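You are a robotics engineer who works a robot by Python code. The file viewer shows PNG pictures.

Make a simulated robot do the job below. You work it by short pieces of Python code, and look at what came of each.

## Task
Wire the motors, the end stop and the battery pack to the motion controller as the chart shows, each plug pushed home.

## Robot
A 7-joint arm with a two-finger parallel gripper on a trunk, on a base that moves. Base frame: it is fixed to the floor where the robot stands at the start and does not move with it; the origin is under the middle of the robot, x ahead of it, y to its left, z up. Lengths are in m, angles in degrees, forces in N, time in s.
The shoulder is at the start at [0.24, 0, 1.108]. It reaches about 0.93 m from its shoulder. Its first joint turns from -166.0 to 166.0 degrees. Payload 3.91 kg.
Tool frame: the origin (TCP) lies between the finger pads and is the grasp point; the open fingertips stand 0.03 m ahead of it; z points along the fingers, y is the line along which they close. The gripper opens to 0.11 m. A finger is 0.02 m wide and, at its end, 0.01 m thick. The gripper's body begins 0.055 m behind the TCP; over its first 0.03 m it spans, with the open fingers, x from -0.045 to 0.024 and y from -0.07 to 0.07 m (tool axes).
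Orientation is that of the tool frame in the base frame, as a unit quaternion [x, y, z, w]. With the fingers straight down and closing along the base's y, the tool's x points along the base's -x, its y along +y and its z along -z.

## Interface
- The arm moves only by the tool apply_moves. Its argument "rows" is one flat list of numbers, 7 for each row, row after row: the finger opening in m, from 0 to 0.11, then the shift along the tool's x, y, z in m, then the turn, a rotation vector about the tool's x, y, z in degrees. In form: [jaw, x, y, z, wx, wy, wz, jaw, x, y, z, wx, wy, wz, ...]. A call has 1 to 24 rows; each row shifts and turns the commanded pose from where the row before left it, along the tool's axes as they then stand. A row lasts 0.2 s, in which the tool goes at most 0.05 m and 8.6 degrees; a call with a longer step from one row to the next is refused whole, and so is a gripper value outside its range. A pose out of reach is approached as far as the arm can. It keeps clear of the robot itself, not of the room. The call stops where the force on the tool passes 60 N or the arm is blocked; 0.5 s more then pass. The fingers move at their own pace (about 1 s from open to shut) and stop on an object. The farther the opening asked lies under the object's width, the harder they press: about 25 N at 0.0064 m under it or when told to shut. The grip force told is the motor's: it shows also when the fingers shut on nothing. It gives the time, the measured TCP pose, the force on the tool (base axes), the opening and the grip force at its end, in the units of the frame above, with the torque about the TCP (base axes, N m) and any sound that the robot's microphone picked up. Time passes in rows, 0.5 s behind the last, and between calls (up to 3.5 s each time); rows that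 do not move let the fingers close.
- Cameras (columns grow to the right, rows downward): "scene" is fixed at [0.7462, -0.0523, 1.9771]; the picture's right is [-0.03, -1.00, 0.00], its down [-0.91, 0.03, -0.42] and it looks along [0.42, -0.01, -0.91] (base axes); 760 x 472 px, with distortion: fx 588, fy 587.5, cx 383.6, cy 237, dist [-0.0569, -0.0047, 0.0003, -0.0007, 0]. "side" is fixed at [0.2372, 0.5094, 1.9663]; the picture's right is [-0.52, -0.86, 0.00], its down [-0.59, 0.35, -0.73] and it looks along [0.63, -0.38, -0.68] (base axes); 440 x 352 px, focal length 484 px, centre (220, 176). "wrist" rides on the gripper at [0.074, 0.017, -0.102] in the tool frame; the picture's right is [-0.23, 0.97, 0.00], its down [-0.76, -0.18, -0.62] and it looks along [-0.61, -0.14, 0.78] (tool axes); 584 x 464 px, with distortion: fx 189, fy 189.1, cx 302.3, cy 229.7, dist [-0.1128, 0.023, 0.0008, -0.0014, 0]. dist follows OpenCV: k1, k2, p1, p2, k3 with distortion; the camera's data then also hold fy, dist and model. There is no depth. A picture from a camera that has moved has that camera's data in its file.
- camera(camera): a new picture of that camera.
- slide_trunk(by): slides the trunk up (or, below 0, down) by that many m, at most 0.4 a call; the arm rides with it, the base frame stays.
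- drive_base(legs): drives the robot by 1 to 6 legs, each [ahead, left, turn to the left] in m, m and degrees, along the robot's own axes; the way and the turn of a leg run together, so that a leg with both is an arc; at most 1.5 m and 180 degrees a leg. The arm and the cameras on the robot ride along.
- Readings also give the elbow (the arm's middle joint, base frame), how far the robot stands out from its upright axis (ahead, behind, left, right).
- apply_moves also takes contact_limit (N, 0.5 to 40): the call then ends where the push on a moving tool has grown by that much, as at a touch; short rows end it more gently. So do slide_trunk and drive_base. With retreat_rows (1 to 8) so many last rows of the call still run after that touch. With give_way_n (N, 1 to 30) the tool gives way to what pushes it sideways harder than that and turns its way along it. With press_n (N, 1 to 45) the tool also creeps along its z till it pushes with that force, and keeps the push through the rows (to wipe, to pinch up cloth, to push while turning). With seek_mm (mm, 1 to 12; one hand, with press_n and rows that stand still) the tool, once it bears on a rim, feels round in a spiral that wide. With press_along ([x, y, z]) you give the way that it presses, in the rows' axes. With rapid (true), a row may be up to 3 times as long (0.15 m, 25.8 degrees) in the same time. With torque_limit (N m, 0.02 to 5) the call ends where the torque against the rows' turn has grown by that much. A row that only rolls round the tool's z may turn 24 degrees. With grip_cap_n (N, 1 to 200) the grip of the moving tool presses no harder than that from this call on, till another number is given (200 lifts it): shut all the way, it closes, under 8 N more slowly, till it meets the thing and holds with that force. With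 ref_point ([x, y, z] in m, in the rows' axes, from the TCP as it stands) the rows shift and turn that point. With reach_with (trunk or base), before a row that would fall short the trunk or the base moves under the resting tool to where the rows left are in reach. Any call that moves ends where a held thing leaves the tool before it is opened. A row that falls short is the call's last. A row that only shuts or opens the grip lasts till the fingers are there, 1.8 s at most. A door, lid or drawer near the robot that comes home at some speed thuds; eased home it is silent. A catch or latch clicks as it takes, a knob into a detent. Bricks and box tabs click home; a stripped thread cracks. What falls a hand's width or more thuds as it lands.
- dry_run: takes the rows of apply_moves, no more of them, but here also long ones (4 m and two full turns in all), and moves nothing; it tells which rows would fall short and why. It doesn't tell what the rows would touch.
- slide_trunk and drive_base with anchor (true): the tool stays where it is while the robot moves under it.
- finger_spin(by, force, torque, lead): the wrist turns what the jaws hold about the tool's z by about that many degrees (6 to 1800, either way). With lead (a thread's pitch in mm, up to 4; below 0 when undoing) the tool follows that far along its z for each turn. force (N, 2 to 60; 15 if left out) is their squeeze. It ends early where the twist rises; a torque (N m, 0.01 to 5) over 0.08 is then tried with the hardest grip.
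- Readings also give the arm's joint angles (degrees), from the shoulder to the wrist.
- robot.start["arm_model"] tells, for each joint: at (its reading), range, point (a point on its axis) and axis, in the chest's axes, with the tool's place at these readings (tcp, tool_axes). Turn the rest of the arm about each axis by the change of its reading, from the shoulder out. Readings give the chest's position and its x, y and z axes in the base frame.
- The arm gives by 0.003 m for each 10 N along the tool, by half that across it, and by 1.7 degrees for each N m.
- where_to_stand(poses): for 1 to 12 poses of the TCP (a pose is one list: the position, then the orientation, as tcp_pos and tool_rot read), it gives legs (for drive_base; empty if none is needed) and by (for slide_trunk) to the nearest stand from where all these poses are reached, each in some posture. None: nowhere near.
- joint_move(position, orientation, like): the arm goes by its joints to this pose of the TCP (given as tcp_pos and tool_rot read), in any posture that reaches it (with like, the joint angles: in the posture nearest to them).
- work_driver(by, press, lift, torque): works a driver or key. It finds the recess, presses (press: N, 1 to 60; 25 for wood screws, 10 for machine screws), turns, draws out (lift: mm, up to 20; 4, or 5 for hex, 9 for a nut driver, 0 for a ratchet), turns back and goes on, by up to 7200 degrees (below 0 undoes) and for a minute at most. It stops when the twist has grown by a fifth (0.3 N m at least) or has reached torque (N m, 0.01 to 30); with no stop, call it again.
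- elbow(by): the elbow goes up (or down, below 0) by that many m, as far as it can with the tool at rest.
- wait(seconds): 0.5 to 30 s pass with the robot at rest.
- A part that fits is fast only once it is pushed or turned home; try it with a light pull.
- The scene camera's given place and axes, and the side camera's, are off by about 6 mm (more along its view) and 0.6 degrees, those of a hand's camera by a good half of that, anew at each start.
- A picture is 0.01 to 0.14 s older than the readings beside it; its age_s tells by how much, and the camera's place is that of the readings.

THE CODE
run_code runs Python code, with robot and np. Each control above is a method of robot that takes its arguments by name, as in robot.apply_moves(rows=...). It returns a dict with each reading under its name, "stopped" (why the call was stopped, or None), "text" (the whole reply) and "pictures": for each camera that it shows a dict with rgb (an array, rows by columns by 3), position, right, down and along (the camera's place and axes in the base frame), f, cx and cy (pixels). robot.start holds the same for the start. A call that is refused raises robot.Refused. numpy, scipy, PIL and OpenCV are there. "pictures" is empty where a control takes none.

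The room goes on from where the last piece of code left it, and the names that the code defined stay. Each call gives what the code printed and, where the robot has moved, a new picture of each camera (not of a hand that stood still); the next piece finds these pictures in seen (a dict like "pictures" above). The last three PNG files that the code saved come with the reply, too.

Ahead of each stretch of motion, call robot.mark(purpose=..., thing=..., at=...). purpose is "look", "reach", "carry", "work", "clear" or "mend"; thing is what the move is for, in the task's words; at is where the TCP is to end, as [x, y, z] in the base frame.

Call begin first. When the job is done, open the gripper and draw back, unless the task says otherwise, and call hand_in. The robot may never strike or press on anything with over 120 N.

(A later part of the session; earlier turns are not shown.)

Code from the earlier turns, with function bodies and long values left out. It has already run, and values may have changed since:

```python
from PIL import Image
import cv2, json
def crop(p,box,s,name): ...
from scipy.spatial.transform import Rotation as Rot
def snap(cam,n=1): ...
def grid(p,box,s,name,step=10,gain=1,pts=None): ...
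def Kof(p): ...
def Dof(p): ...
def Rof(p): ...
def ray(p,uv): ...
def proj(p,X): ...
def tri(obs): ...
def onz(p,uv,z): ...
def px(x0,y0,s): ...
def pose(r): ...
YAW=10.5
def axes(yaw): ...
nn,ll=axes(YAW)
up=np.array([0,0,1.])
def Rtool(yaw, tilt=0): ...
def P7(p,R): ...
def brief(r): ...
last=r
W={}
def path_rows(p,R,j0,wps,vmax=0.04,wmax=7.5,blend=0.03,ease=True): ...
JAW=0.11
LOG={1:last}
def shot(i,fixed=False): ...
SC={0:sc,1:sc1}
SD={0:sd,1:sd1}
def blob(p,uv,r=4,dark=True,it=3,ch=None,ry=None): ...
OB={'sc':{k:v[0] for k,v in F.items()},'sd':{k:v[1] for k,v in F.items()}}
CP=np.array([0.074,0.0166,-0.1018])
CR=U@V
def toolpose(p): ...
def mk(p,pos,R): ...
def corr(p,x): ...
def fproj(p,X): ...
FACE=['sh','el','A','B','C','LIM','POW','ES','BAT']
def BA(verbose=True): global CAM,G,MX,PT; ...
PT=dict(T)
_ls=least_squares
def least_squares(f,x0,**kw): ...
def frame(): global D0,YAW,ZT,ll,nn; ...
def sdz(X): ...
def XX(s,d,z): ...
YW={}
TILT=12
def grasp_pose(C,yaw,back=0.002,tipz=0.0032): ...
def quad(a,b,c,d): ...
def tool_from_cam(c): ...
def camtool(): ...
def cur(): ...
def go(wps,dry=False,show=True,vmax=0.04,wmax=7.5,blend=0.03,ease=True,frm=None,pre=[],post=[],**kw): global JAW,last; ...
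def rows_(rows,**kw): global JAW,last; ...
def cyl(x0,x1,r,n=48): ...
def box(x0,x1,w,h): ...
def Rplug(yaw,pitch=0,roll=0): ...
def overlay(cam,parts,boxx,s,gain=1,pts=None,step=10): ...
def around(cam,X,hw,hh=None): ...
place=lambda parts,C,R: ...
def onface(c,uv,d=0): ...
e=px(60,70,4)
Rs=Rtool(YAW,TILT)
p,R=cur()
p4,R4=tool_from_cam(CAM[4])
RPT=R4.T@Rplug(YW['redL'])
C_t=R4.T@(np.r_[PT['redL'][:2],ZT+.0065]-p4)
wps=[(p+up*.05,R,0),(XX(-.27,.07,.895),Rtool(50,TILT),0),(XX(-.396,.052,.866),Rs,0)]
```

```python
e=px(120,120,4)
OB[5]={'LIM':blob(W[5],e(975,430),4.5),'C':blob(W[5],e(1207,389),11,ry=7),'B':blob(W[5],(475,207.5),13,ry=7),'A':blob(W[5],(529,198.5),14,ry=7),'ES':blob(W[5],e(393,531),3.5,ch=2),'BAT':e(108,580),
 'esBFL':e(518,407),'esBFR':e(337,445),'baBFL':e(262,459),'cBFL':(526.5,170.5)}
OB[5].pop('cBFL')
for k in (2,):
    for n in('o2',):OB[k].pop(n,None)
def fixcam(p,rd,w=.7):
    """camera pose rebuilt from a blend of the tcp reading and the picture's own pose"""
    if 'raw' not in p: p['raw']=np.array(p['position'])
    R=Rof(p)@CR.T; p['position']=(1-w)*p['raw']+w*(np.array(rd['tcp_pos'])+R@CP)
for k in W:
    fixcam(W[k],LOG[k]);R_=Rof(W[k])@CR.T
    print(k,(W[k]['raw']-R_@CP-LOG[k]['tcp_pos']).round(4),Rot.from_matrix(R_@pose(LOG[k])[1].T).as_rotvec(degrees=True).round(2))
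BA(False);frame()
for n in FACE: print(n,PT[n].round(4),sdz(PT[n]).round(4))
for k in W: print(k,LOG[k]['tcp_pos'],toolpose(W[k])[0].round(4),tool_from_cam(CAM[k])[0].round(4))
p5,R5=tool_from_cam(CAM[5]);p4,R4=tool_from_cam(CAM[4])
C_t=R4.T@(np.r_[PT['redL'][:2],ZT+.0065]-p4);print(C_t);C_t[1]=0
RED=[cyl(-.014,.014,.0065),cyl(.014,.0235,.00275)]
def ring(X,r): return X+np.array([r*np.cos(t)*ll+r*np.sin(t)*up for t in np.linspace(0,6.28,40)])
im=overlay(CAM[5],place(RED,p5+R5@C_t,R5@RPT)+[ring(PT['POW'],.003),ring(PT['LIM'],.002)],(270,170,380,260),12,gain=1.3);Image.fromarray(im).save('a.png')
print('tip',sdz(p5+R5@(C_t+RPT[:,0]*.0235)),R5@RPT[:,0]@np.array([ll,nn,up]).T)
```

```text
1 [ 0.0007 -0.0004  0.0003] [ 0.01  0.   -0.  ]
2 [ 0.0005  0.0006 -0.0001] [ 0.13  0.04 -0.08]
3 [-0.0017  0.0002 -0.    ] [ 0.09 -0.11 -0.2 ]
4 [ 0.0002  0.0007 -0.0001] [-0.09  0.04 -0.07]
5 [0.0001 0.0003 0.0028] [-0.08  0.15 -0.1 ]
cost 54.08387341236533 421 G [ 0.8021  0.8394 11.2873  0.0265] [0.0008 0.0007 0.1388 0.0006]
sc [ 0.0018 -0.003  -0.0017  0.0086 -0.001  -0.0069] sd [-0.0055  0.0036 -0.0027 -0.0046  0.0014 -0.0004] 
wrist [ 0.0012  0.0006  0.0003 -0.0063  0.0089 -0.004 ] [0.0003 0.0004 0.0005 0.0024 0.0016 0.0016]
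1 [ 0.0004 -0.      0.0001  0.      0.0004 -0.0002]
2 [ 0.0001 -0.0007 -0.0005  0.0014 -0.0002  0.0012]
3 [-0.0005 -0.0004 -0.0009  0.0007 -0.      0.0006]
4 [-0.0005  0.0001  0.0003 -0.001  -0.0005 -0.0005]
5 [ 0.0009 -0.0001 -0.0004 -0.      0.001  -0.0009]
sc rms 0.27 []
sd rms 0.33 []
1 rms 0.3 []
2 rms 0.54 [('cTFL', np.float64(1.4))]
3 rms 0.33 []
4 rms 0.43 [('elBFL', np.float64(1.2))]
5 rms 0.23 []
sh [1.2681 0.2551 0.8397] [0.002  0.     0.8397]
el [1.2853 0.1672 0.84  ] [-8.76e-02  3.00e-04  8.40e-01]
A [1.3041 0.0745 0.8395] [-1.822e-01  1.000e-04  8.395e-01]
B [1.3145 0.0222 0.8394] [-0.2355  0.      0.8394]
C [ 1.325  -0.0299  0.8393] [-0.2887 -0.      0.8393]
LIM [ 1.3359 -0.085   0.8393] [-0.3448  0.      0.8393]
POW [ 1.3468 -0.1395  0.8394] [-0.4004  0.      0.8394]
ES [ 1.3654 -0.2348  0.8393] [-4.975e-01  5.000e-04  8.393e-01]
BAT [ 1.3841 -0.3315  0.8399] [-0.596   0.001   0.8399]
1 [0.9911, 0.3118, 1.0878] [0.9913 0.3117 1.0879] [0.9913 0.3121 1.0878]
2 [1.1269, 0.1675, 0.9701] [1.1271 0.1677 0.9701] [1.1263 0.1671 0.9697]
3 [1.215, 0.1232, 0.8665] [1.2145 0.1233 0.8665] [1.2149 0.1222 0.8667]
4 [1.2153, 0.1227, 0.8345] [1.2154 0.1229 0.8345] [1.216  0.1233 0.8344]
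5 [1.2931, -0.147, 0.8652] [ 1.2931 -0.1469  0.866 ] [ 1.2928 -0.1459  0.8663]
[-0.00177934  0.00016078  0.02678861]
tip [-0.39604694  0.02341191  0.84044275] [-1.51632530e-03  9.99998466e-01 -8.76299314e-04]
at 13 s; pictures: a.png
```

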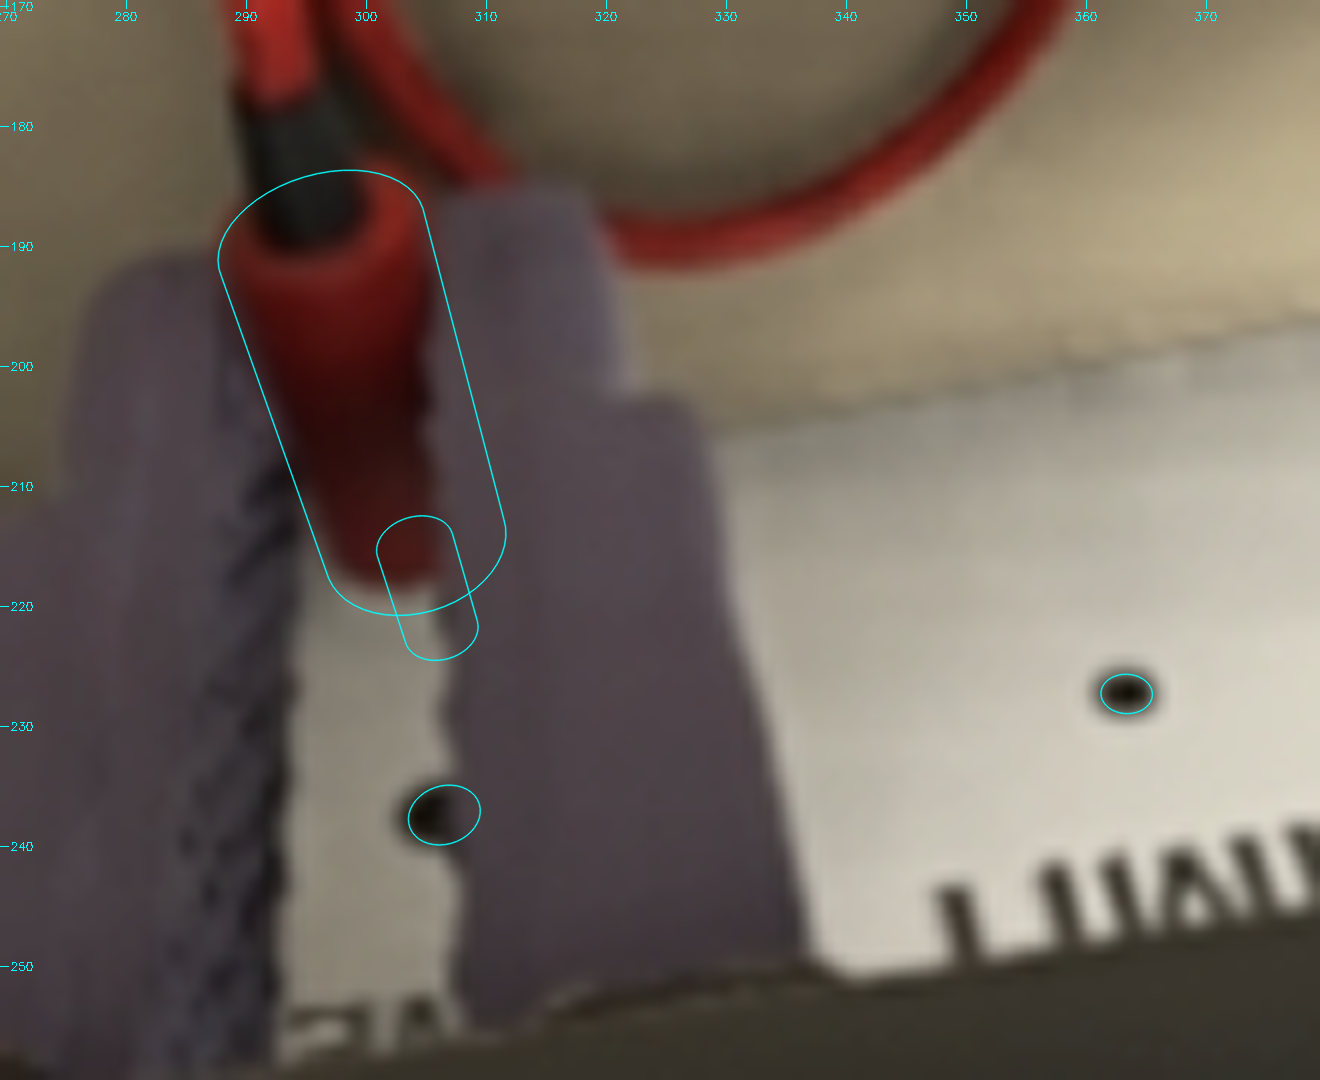

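```python
C_t=C_t+np.array([.001,0,.0003]); LT=.0235
def tip_of(p,R): return p+R@(C_t+RPT[:,0]*LT)
def pose_for_tip(X,R=None):
    R=Rplug(YAW)@RPT.T if R is None else R
    return X-R@(C_t+RPT[:,0]*LT),R
pt,Rt=pose_for_tip(PT['POW']-nn*.005)
robot.mark(purpose='carry',thing='red cable plug to POWER',at=list(pt))
go([(pt,Rt,0)],frm=(p5,R5),vmax=.012)
def shot(i,fixed=False):
    W[i]=snap('wrist',5);LOG[i]=last;fixcam(W[i],last)
    if fixed: SC[i]=snap('scene',5);SD[i]=snap('side',5)
shot(6)
SZ={'sh':(.007,.0048),'el':(.007,.0048),'A':(.007,.0048),'B':(.007,.0048),'C':(.007,.0048),'LIM':(.0022,.0022),'ES':(.0022,.0022),'POW':(.0032,.0032),'BAT':(.0032,.0032)}
def rect_face(c,X,hw,hh,res=.0001):
    s,z=np.meshgrid(np.arange(-hw,hw+1e-9,res),np.arange(-hh,hh+1e-9,res))
    P=X-s.reshape(-1,1)*ll-z.reshape(-1,1)*up
    uv=fproj(c,P).reshape(*s.shape,2).astype(np.float32)
    return cv2.remap(c['rgb'].astype(np.float32),uv[...,0],uv[...,1],cv2.INTER_CUBIC),s,z
def find_sock(c,n):
    X=PT[n].copy();a,b=SZ[n]
    for m in(.0045,.003,.003):
        im,s,z=rect_face(c,X,a+m,b+m);g=im[...,2] if n=='ES' else im[...,:2].mean(2)
        bg=np.median(np.r_[g[0],g[-1],g[:,0],g[:,-1]]);w=bg-g;w=np.clip(w-.3*w.max(),0,.4*w.max())
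        X=X-ll*(w*s).sum()/w.sum()-up*(w*z).sum()/w.sum()
    im,_,_=rect_face(c,X,.012,.01)
    im=np.clip(im,0,255).astype(np.uint8).copy();cv2.drawMarker(im,(120,100),(255,0,255),cv2.MARKER_CROSS,9,1);cv2.putText(im,n,(4,14),0,.5,(255,0,0),1)
    return tuple(fproj(c,X)[0]),im
def auto(i,names,name='b.png'):
    c=corr(W[i],MX);OB[i]={};ims=[]
    for n in names:
        OB[i][n],im=find_sock(c,n);ims.append(im)
    Image.fromarray(np.hstack(ims)).save(name)
keep={n:OB[5][n] for n in('BAT','esBFL','esBFR','baBFL')}
auto(5,['A','B','C','LIM','ES']);OB[5].update(keep)
auto(6,['A','B','C','LIM','ES'])
BA(False);frame()
p6,R6=tool_from_cam(CAM[6]);print('tip',sdz(tip_of(p6,R6)),sdz(PT['POW']),R6@RPT[:,0]@np.array([ll,nn,up]).T)
im=overlay(CAM[6],place(RED,p6+R6@C_t,R6@RPT)+[ring(PT['POW'],.003),ring(PT['LIM'],.002)],(270,170,380,260),12,gain=1.3);Image.fromarray(im).save('a.png')
```

```text
{'stopped': None, 'time_s': 13.6, 'tcp_pos': [1.3131, -0.1462, 0.8655], 'tool_rot': [-0.098, 0.989, 0.011, 0.106], 'force': [-1.5, 0.9, -0.3], 'ft_torque': [0.01, 0.03, 0.01], 'opening': 0.0118, 'finger_force': 24.4, 'joint angles': [-18.1, 93.9, 99.9, 88.5, -82.3, -76.5, -72.9]}
cost 54.11530349337254 437 G [ 0.802   0.8393 11.2934  0.0265] [0.0008 0.0006 0.1261 0.0006]
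sc [ 0.0015 -0.003  -0.0018  0.0086 -0.0009 -0.007 ] sd [-0.0055  0.0037 -0.0028 -0.0046  0.0014 -0.0005] 
wrist [ 0.0011  0.0006  0.0003 -0.0062  0.0092 -0.0037] [0.0003 0.0004 0.0005 0.0024 0.0015 0.0015]
1 [ 0.0003 -0.      0.0001 -0.      0.0003 -0.0004]
2 [ 0.0001 -0.0007 -0.0005  0.0014 -0.0002  0.001 ]
3 [-0.0005 -0.0004 -0.0009  0.0007 -0.0001  0.0006]
4 [-0.0005  0.0001  0.0004 -0.001  -0.0005 -0.0004]
5 [ 0.0008 -0.     -0.0004 -0.0001  0.0011 -0.0012]
6 [ 0.     -0.      0.      0.0001  0.      0.0006]
sc rms 0.27 []
sd rms 0.33 []
1 rms 0.3 []
2 rms 0.54 [('cTFL', np.float64(1.4))]
3 rms 0.33 []
4 rms 0.43 [('elBFL', np.float64(1.2))]
5 rms 0.22 []
6 rms 0.04 []
tip [-0.40016973  0.00414491  0.83940364] [-4.00579511e-01  9.93861844e-06  8.39336299e-01] [-2.77897785e-04  9.99999957e-01 -9.26147427e-05]
at 14 s; pictures: scene, wrist, side, b.png, a.png
```

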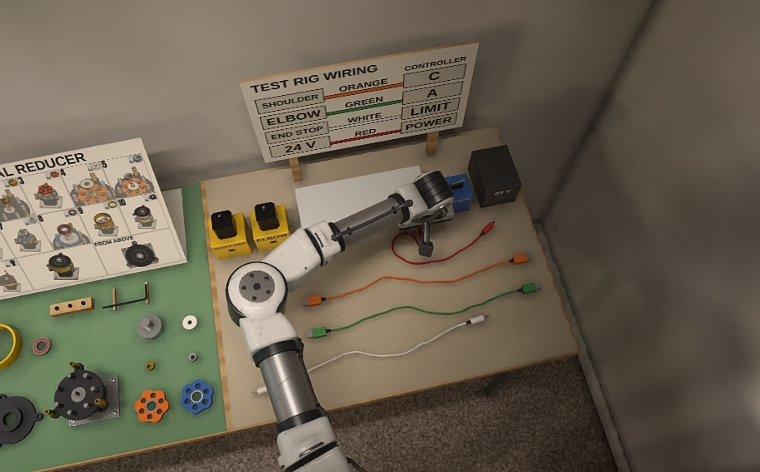

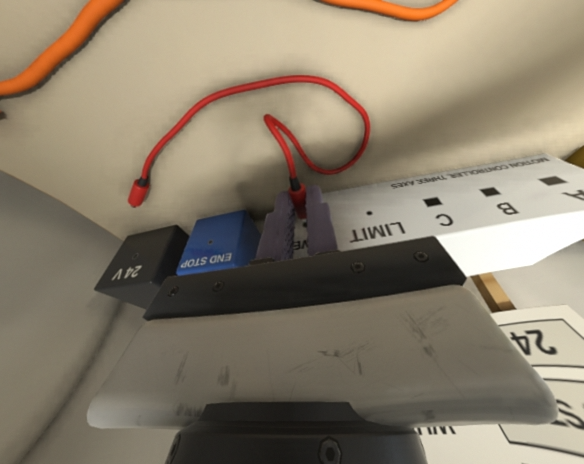

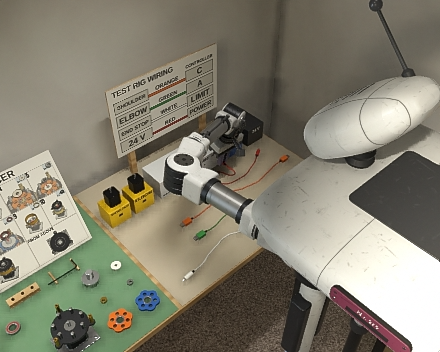

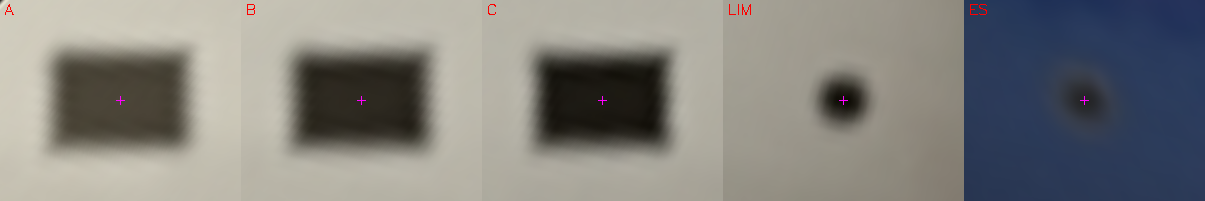

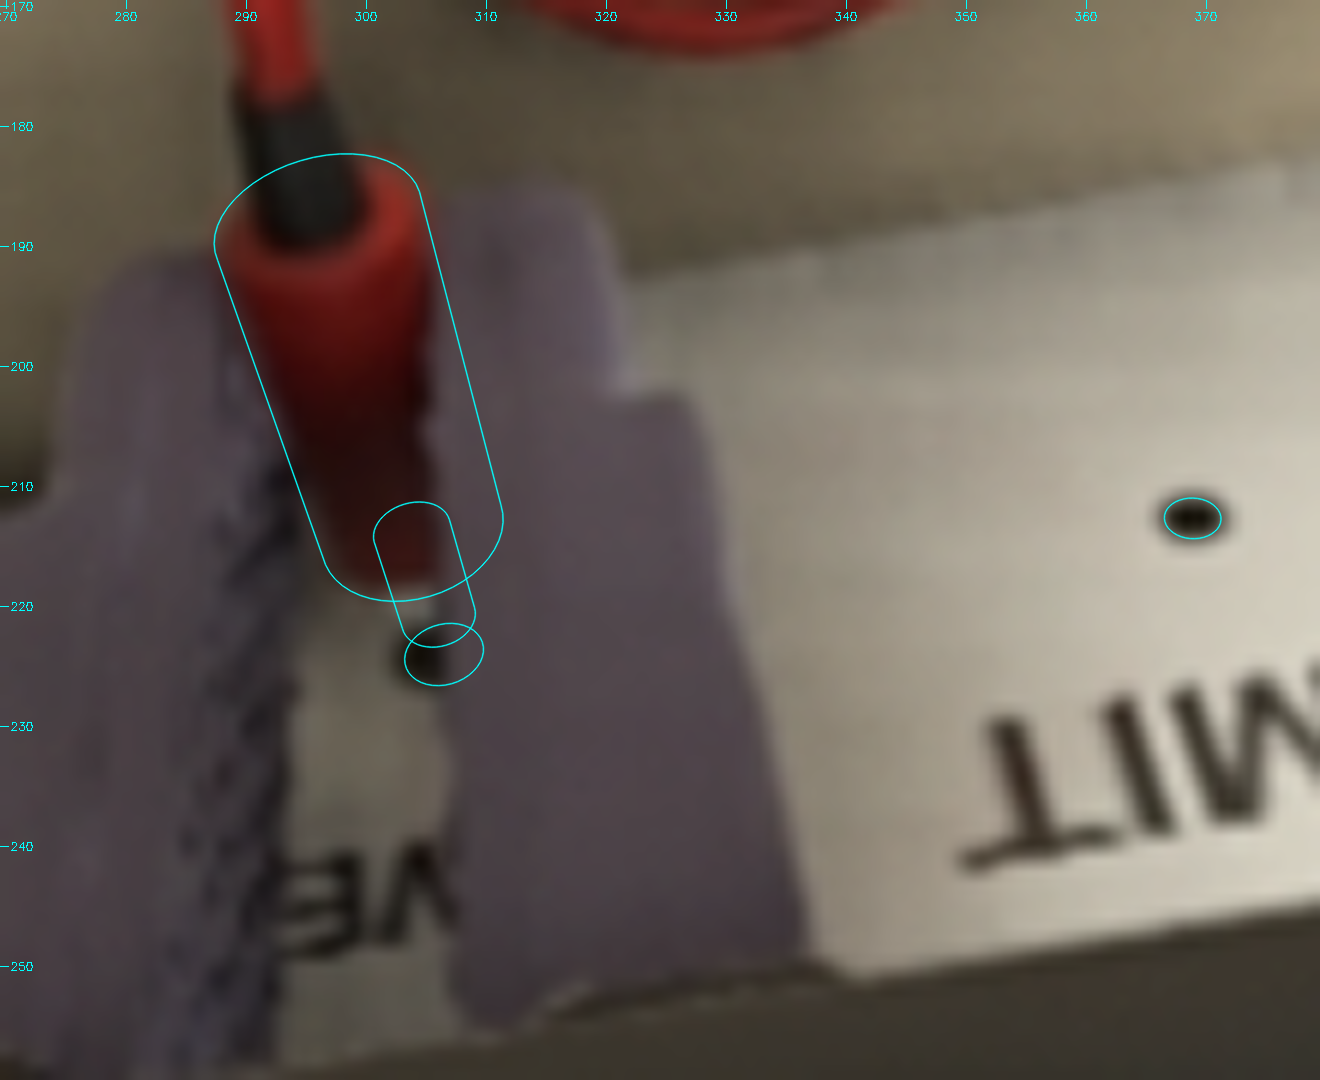

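```python
pt,Rt=pose_for_tip(PT['POW']+nn*.0105-ll*.0003)
robot.mark(purpose='work',thing='red cable plug into POWER',at=list(pt))
go([(pt-nn*.0125,R6,0),(pt,R6,0)],frm=(p6,R6),vmax=.0025,blend=0,ease=False,contact_limit=6)
print(last['text'])
def loc(i,names,show=True,extra={}):
    """locate the hand against the mapped sockets"""
    shot(i);c0=corr(W[i],MX);ob={};ims=[]
    for n in names: ob[n],im=find_sock(c0,n);ims.append(im)
    ob.update(extra)
    f=lambda x:np.r_[x/([.001]*3+[.0015]*3),((fproj(corr(W[i],MX+x),[PT[n] for n in ob])-np.array(list(ob.values())))/.2).ravel()]
    s=_ls(f,np.zeros(6),x_scale=.001);CAM[i]=corr(W[i],MX+s.x);OBX[i]=ob
    print('loc',s.x.round(4),'res px',(np.abs(s.fun[6:]).max()*.2).round(2))
    if show and ims: Image.fromarray(np.hstack(ims)).save('b.png')
    return tool_from_cam(CAM[i])
OBX={}
def check(i,names,sock,model,gain=1.3,extra={}):
    p,R=loc(i,names,extra=extra)
    print('tip - socket (s,d,z) mm',((sdz(tip_of(p,R))-sdz(PT[sock]))*1000).round(2),'axis',(R@RPT[:,0]@np.array([ll,nn,up]).T).round(4))
    a,b=SZ[sock];so=ring(PT[sock],a) if a==b else np.array([PT[sock]+ll*x+up*y for x in(-a,a) for y in(-b,b)])
    bx=(268,170,332,245)
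    Image.fromarray(np.hstack([overlay(CAM[i],place(model,p+R@C_t,R@RPT)+[so],bx,11,gain=gain),grid(CAM[i],bx,11,None,gain=gain)])).save('a.png')
    return p,R
pc=check(7,['A','B','C','LIM','ES'],'POW',RED)
```

```text
{'stopped': "stopped in row 3: the force on the tool changed by as much as was asked; the commanded pose now lies on the row's line, as far along as the tool got", 'time_s': 14.8, 'tcp_pos': [1.3178, -0.1462, 0.8673], 'tool_rot': [-0.098, 0.989, 0.011, 0.106], 'force': [-0.3, 0.3, 1.8], 'ft_torque': [-0.01, -0.02, 0.0], 'opening': 0.0118, 'finger_force': 25.3, 'joint angles': [-17.8, 93.7, 99.7, 87.7, -82.3, -76.6, -72.4]}
time_s: 14.8
tcp_pos: [1.3178, -0.1462, 0.8673]
tool_rot: [-0.098, 0.989, 0.011, 0.106]
force: [-0.3, 0.3, 1.8]
ft_torque: [-0.01, -0.02, 0.0]
opening: 0.0118
finger_force: 25.3
joint angles: [-17.8, 93.7, 99.7, 87.7, -82.3, -76.6, -72.4]
elbow: [1.0594, 0.1299, 1.1239]
joints allow a turn about the tool's z of: [240.0, -100.0]
trunk travel left (down, up): [-0.622, 0.06]
robot x, y, heading: [0.4916, -0.0514, 10.4]
stands out: [0.827, 0.34, 0.34, 0.34]
chest position: [0.6289, -0.0279, 1.1076]
chest axes: [[0.9829, 0.184, 0.0002], [-0.184, 0.9829, 0.0], [-0.0002, 0.0, 1.0]]
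stopped in row 3: the force on the tool changed by as much as was asked; the commanded pose now lies on the row's line, as far along as the tool got
loc [ 0.0001 -0.001   0.0001  0.0002 -0.0001 -0.0007] res px 0.05
tip - socket (s,d,z) mm [-0.28  0.35  0.96] axis [-2.0e-04  1.0e+00  2.3e-03]
at 15 s; pictures: scene, wrist, side, b.png, a.png
```

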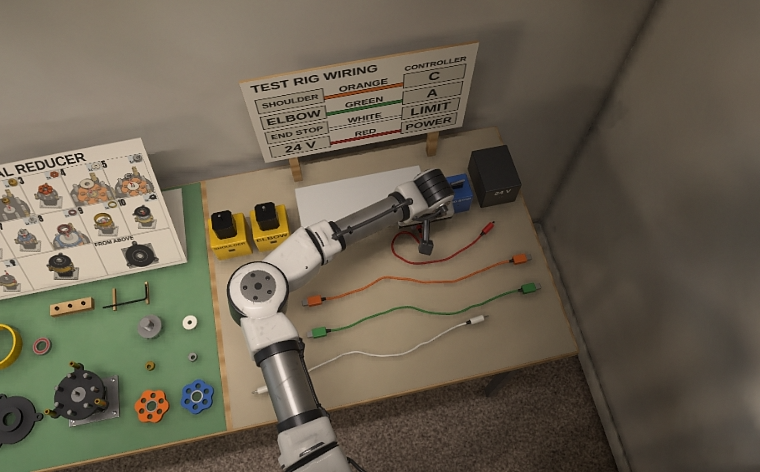

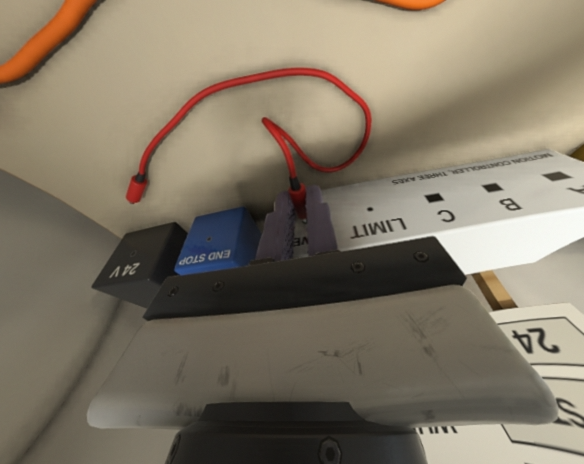

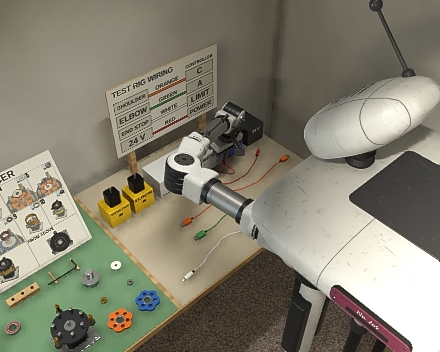

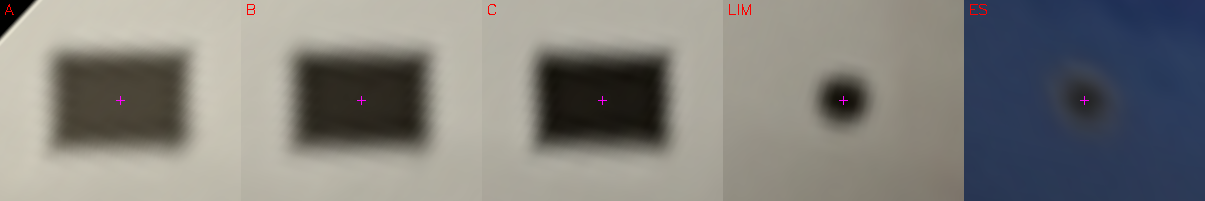

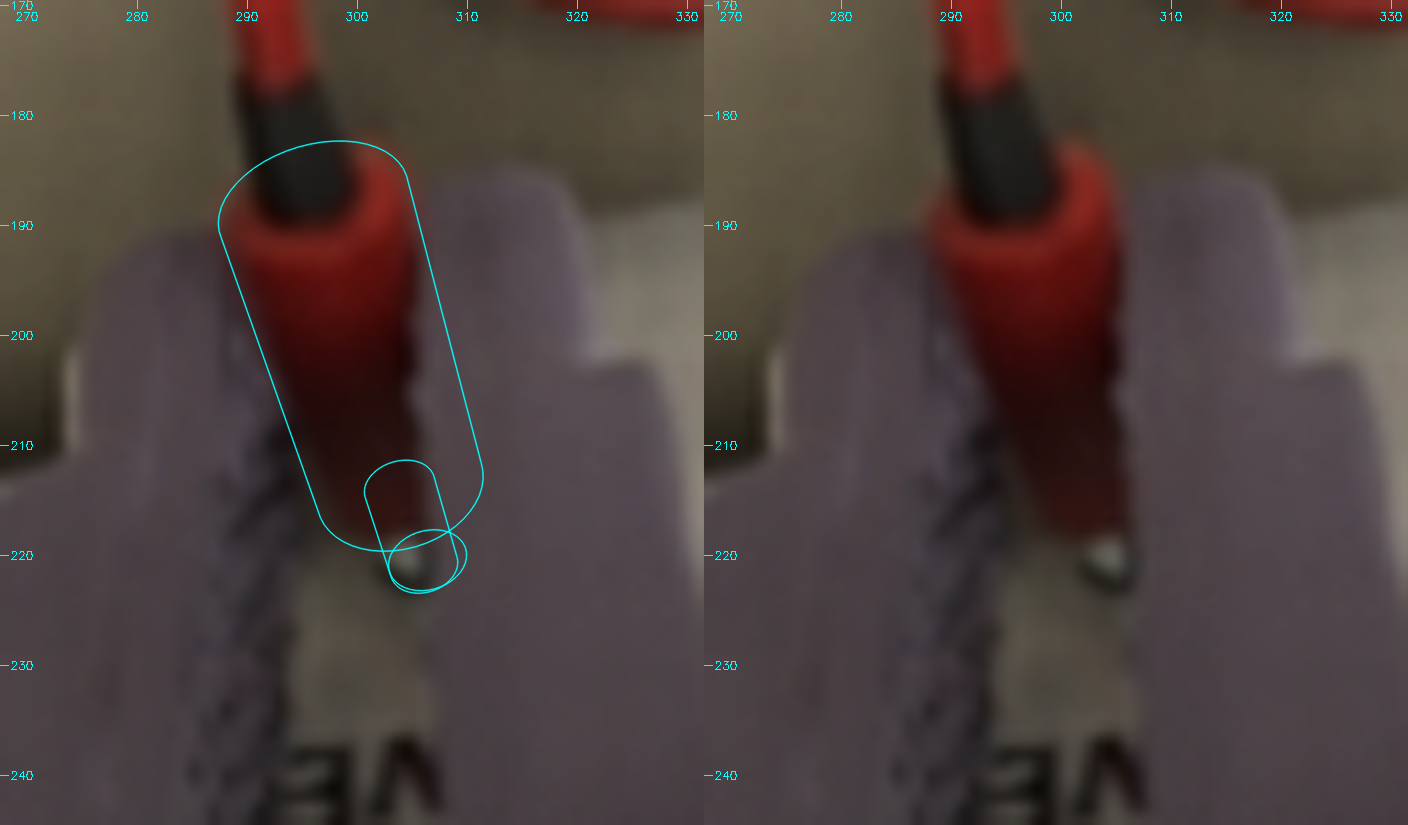

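```python
AX=[float(v) for v in RPT[:,0]]
rows_([0,0,0,0,0,0,0]*3,press_n=16,seek_mm=2,press_along=AX)
print(last['text'])
pc=check(8,['A','B','C','LIM','ES'],'POW',RED,gain=1.6)
```

```text
{'stopped': 'stopped in row 3: it sank and bears again, or is held from two sides; the commanded pose is now the measured one', 'time_s': 18.8, 'tcp_pos': [1.3281, -0.1446, 0.8695], 'tool_rot': [-0.096, 0.993, 0.01, 0.062], 'force': [-3.7, 0.6, 2.6], 'ft_torque': [-0.02, 0.01, 0.0], 'opening': 0.0118, 'finger_force': 24.9, 'joint angles': [-15.6, 92.3, 97.9, 80.5, -86.9, -80.1, -65.9]}
time_s: 18.8
tcp_pos: [1.3281, -0.1446, 0.8695]
tool_rot: [-0.096, 0.993, 0.01, 0.062]
force: [-3.7, 0.6, 2.6]
mean force: [-7.33, -0.91, 1.43]
ft_torque: [-0.02, 0.01, 0.0]
opening: 0.0118
finger_force: 24.9
joint angles: [-15.6, 92.3, 97.9, 80.5, -86.9, -80.1, -65.9]
elbow: [1.0655, 0.1176, 1.1174]
joints allow a turn about the tool's z of: [230.0, -110.0]
the tool went since the first touch: [0.0081, 0.0017, 0.0019]
trunk travel left (down, up): [-0.622, 0.06]
robot x, y, heading: [0.4917, -0.0513, 10.4]
stands out: [0.844, 0.34, 0.34, 0.34]
chest position: [0.6288, -0.0278, 1.1076]
chest axes: [[0.9829, 0.1842, 0.0005], [-0.1842, 0.9829, -0.0001], [-0.0005, 0.0, 1.0]]
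heard: snap
stopped in row 3: it sank and bears again, or is held from two sides; the commanded pose is now the measured one
loc [ 0.0074 -0.0021  0.0023 -0.0062 -0.0279 -0.0074] res px 5.3
tip - socket (s,d,z) mm [ 1.32 -9.96 -0.72] axis [-0.0221  0.9959 -0.088 ]
at 19 s; pictures: scene, wrist, side, b.png, a.png
```

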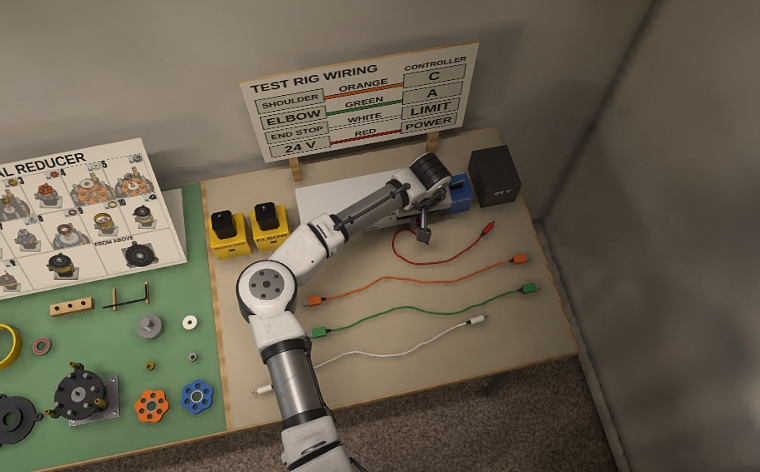

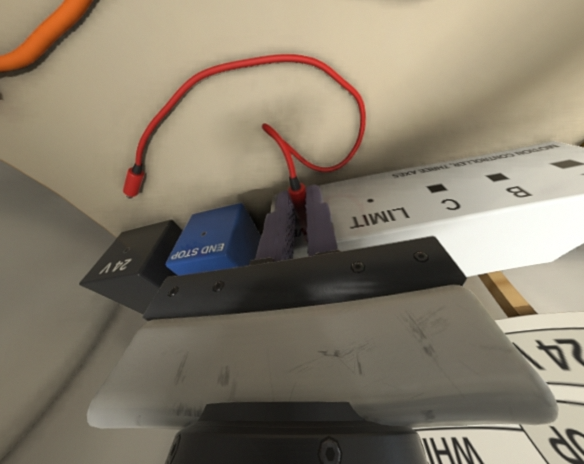

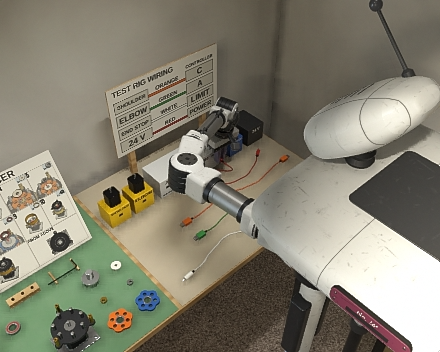

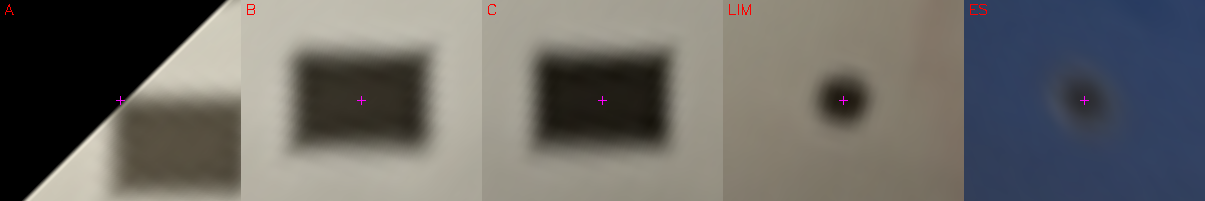

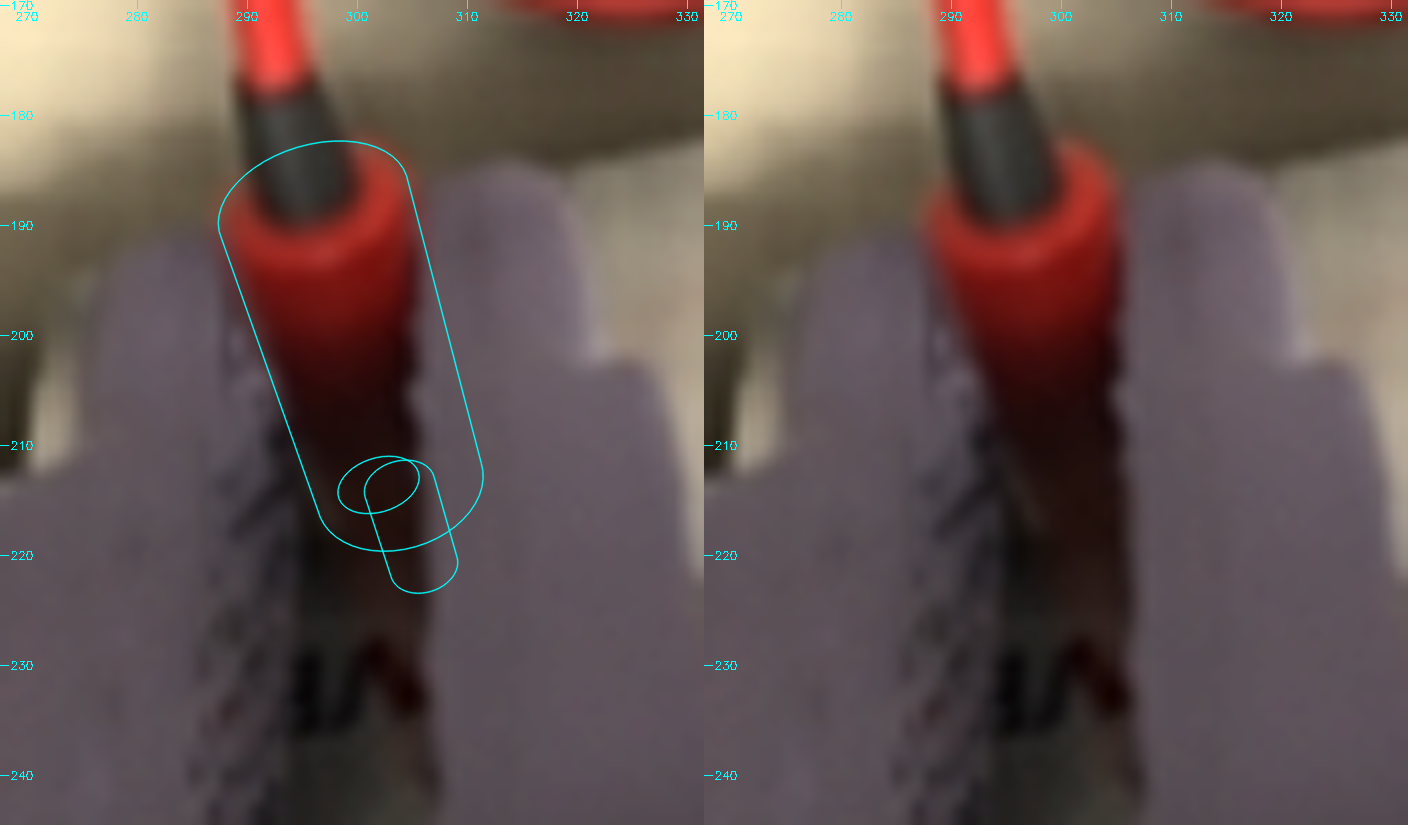

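```python
p8,R8=loc(8,['B','C','LIM','ES'],show=False);print('body centre - socket',((sdz(p8+R8@C_t)-sdz(PT['POW']))*1000).round(2))
def shift(v,hold=0,**kw):
    p,R=cur();return rows_([JAW,*(R.T@v),0,0,0]+[JAW,0,0,0,0,0,0]*hold,**kw)
robot.mark(purpose='work',thing='light pull on the red plug in POWER',at=list(p8-nn*.0012))
r=shift(-nn*.0012-up*.0004,hold=2);print(r.get('mean force'),r.get('heard'))
p9,R9=loc(9,['B','C','LIM','ES'],show=False);print('body centre - socket',((sdz(p9+R9@C_t)-sdz(PT['POW']))*1000).round(2))
```

```text
loc [ 0.0009 -0.0005  0.0009  0.0002  0.0004  0.0006] res px 0.08
body centre - socket [-0.12 14.56  2.77]
{'stopped': None, 'time_s': 19.5, 'tcp_pos': [1.328, -0.1446, 0.8695], 'tool_rot': [-0.096, 0.993, 0.011, 0.063], 'force': [0.1, 1.0, 3.3], 'ft_torque': [0.04, -0.12, 0.0], 'opening': 0.0118, 'finger_force': 24.8, 'joint angles': [-15.7, 92.3, 97.9, 80.7, -86.7, -80.0, -66.1]}
[0.07, 0.59, 2.29] None
loc [ 0.0005 -0.0005  0.0006  0.0002 -0.0002  0.0005] res px 0.08
body centre - socket [-0.16 14.54  2.69]
at 20 s; pictures: scene, wrist, side
```

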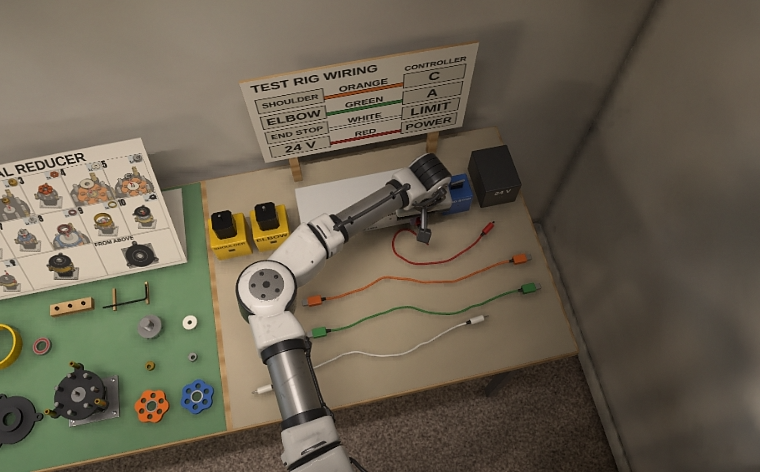

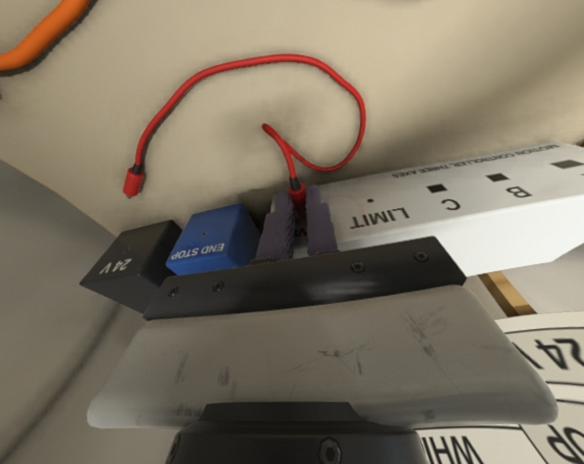

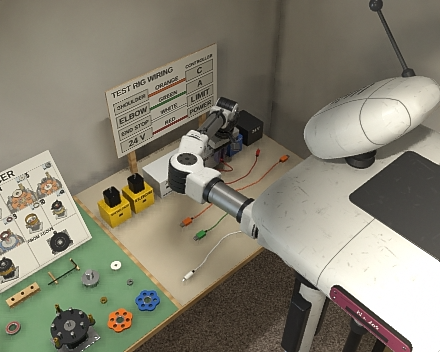

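```python
r=shift(-nn*.001,hold=2);print(r.get('mean force'),r.get('heard'))
p9,R9=loc(10,['B','C','LIM','ES'],show=False);print('body centre - socket',((sdz(p9+R9@C_t)-sdz(PT['POW']))*1000).round(2))
def SCN(n=5):
    q=snap('scene',n);return mk(q,CAM['sc']['position'],Rof(CAM['sc']))
def SDN(n=5):
    q=snap('side',n);return mk(q,CAM['sd']['position'],Rof(CAM['sd']))
def topview(c,s0,s1,d0,d1,z,res,name=None,gain=1.2,step=None):
    s,d=np.meshgrid(np.arange(s0,s1,-res),np.arange(d0,d1,res))
    P=s.reshape(-1,1)*ll+(D0-d.reshape(-1,1))*nn+z*up
    uv=fproj(c,P).reshape(*s.shape,2).astype(np.float32)
    im=np.clip(cv2.remap(c['rgb'].astype(np.float32),uv[...,0],uv[...,1],cv2.INTER_CUBIC)*gain,0,255).astype(np.uint8)
    if step:
        for v in np.arange(np.ceil(s1/step)*step,s0,step): X=int((s0-v)/res);cv2.line(im,(X,0),(X,8),(0,255,255));cv2.putText(im,'%.2f'%v,(X-18,20),0,.4,(0,255,255))
        for v in np.arange(np.ceil(d0/step)*step,d1,step): Y=int((v-d0)/res);cv2.line(im,(0,Y),(8,Y),(0,255,255));cv2.putText(im,'%.2f'%v,(10,Y+4),0,.4,(0,255,255))
    if name: Image.fromarray(im).save(name)
    return im
cs=SCN();_=topview(cs,.08,-.68,-.06,.36,ZT+.006,.0005,'a.png',step=.05)
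```

```text
{'stopped': None, 'time_s': 20.2, 'tcp_pos': [1.3279, -0.1445, 0.8694], 'tool_rot': [-0.095, 0.993, 0.01, 0.065], 'force': [2.4, 1.2, 2.0], 'ft_torque': [0.02, -0.13, -0.02], 'opening': 0.0118, 'finger_force': 24.3, 'joint angles': [-15.8, 92.4, 97.9, 80.9, -86.6, -79.9, -66.2]}
[3.07, -0.05, 2.17] None
loc [ 0.0004 -0.0001  0.0007  0.     -0.0003  0.0007] res px 0.08
body centre - socket [-0.15 14.56  2.65]
at 20 s; pictures: scene, wrist, side, a.png
```

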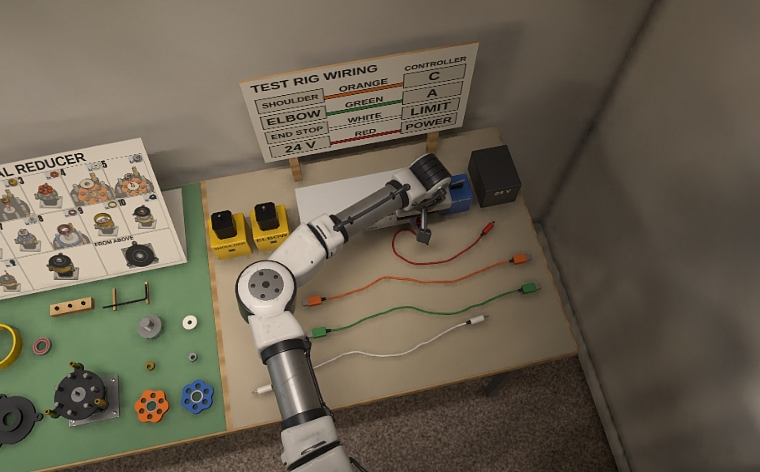

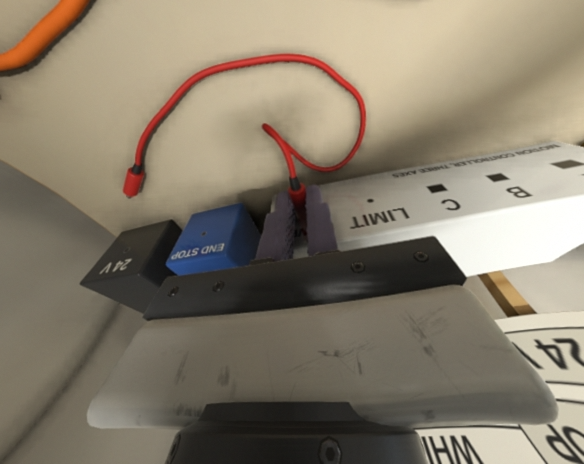

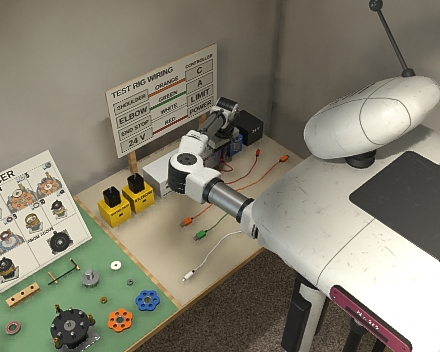

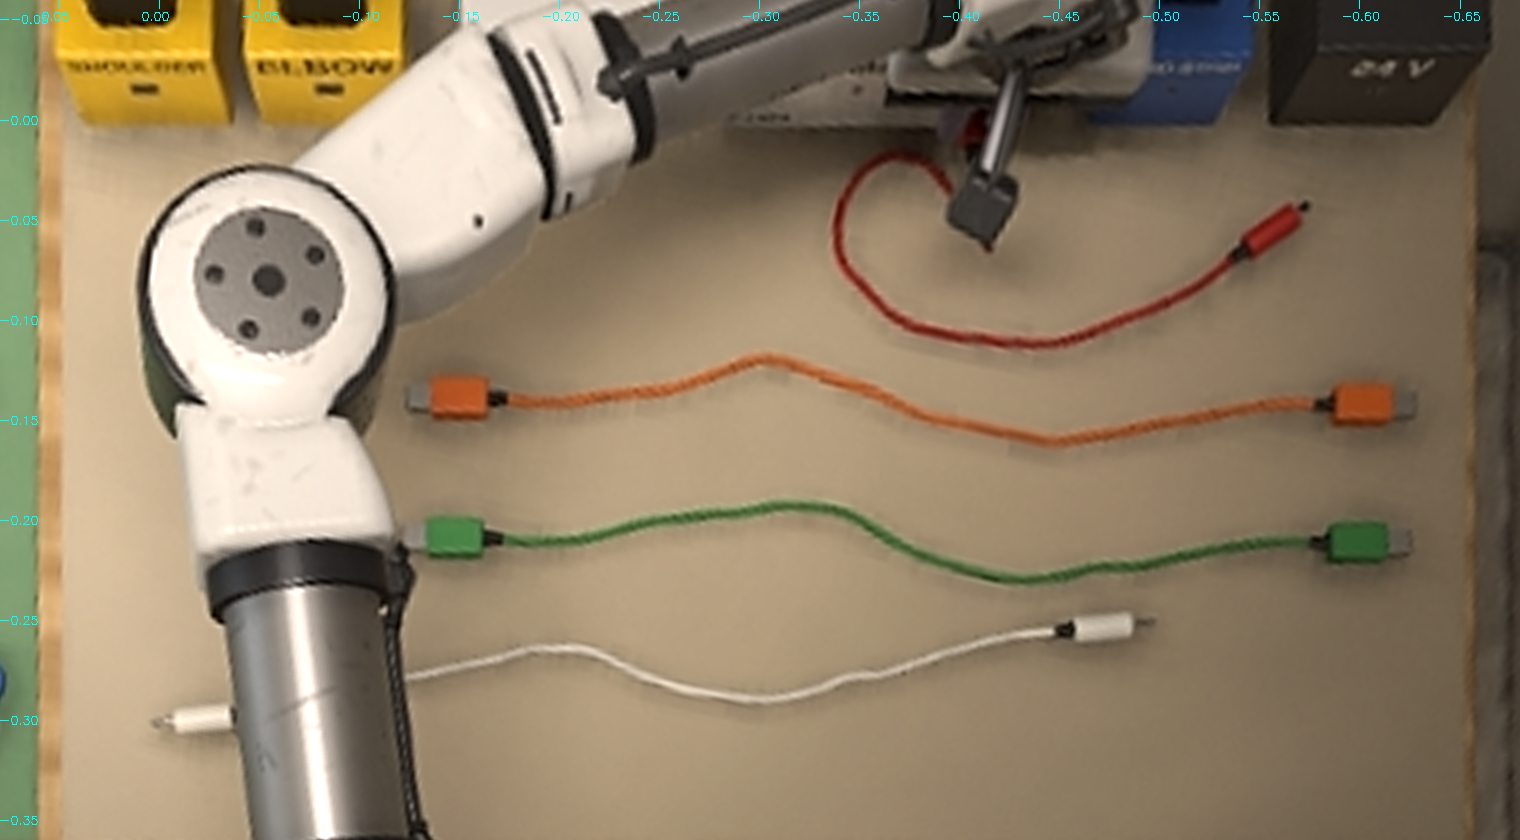

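```python
def plugfind(c,X,col,r=.03,z=None,name=None):
    z=z or ZT+.006;s0,d0,_=sdz(X);res=.0002
    im=topview(c,s0+r,s0-r,d0-r,d0+r,z,res,gain=1).astype(float);R_,G_,B_=im[...,0],im[...,1],im[...,2];Sm=im.sum(2)+1
    f={'r':(R_-G_)/Sm,'o':(R_-B_)/Sm,'g':(G_-R_)/Sm,'w':B_}[col]
    bg=np.median(f);m=(f>bg+.45*(np.percentile(f,97)-bg)).astype(np.uint8)
    m=cv2.morphologyEx(m,cv2.MORPH_OPEN,cv2.getStructuringElement(cv2.MORPH_ELLIPSE,(39,39)))
    n_,lab,st,ce=cv2.connectedComponentsWithStats(m);k=1+np.argmax(st[1:,4]);y,x=np.nonzero(lab==k)
    ev,V=np.linalg.eigh(np.cov(x,y));v=V[:,1];dirn=-v[0]*ll-v[1]*nn
    C=XX(s0+r-x.mean()*res,d0-r+y.mean()*res,z);yaw=np.degrees(np.arctan2(dirn[1],dirn[0]))
    if name:
        o=np.clip(im*1.3,0,255).astype(np.uint8);cv2.drawContours(o,cv2.findContours((lab==k).astype(np.uint8),0,1)[0],-1,(0,255,255),1);Image.fromarray(o).resize((600,600)).save(name)
    print('plug',sdz(C).round(4),'yaw',round(yaw,1),'size',(np.sqrt(12*ev)*res).round(4))
    return C,yaw
def near(y,ref): return ref+((y-ref+90)%180-90)
C,y=plugfind(cs,XX(-.556,.055,0),'r');y=near(y,-45)
pg,Rg=grasp_pose(C,y,tipz=.003)
p,R=cur()
robot.mark(purpose='clear',thing='red cable plug in POWER',at=list(p+up*.035-nn*.015))
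rows_([.032,0,0,0,0,0,0])
p,R=cur()
robot.mark(purpose='reach',thing='red cable, plug for the 24 V battery pack',at=list(pg))
go([(p+up*.04-nn*.012,R,.032),(pg+up*.065+ll*.015-nn*.005,Rtool(y+6,TILT),.032),(pg+up*.028,Rg,.032)],blend=.02)
shot(11)
c=corr(W[11],MX)
grid(W[11],(200,20,560,290),4,'a.png',step=20,pts=fproj(c,[PT[n] for n in('ES','BAT','POW','esBFL','esBFR','baBFL','esTFL','baTFL')]),gain=1.3)
C2,y2=plugfind(c,C,'r',name='b.png')
```

```text
plug [-0.5553  0.0555  0.808 ] yaw 136.6 size [0.0121 0.0306]
{'stopped': None, 'time_s': 21.2, 'tcp_pos': [1.3283, -0.1445, 0.8682], 'tool_rot': [-0.096, 0.994, 0.01, 0.06], 'force': [0.3, 1.0, 0.7], 'ft_torque': [-0.02, -0.01, 0.0], 'opening': 0.0317, 'finger_force': 0.1, 'joint angles': [-15.6, 92.2, 97.9, 80.6, -86.9, -80.2, -66.1]}
{'stopped': None, 'time_s': 23.7, 'tcp_pos': [1.3154, -0.2963, 0.8617], 'tool_rot': [0.366, 0.925, -0.038, 0.094], 'force': [-0.1, -0.3, 0.3], 'ft_torque': [-0.03, -0.02, -0.01], 'opening': 0.0317, 'finger_force': 0.1, 'joint angles': [-1.7, 88.7, 95.0, 74.3, -86.4, -73.8, -19.5]}
plug [-0.5587  0.0526  0.808 ] yaw 135.1 size [0.0119 0.0308]
at 24 s; pictures: scene, wrist, side, a.png, b.png
```

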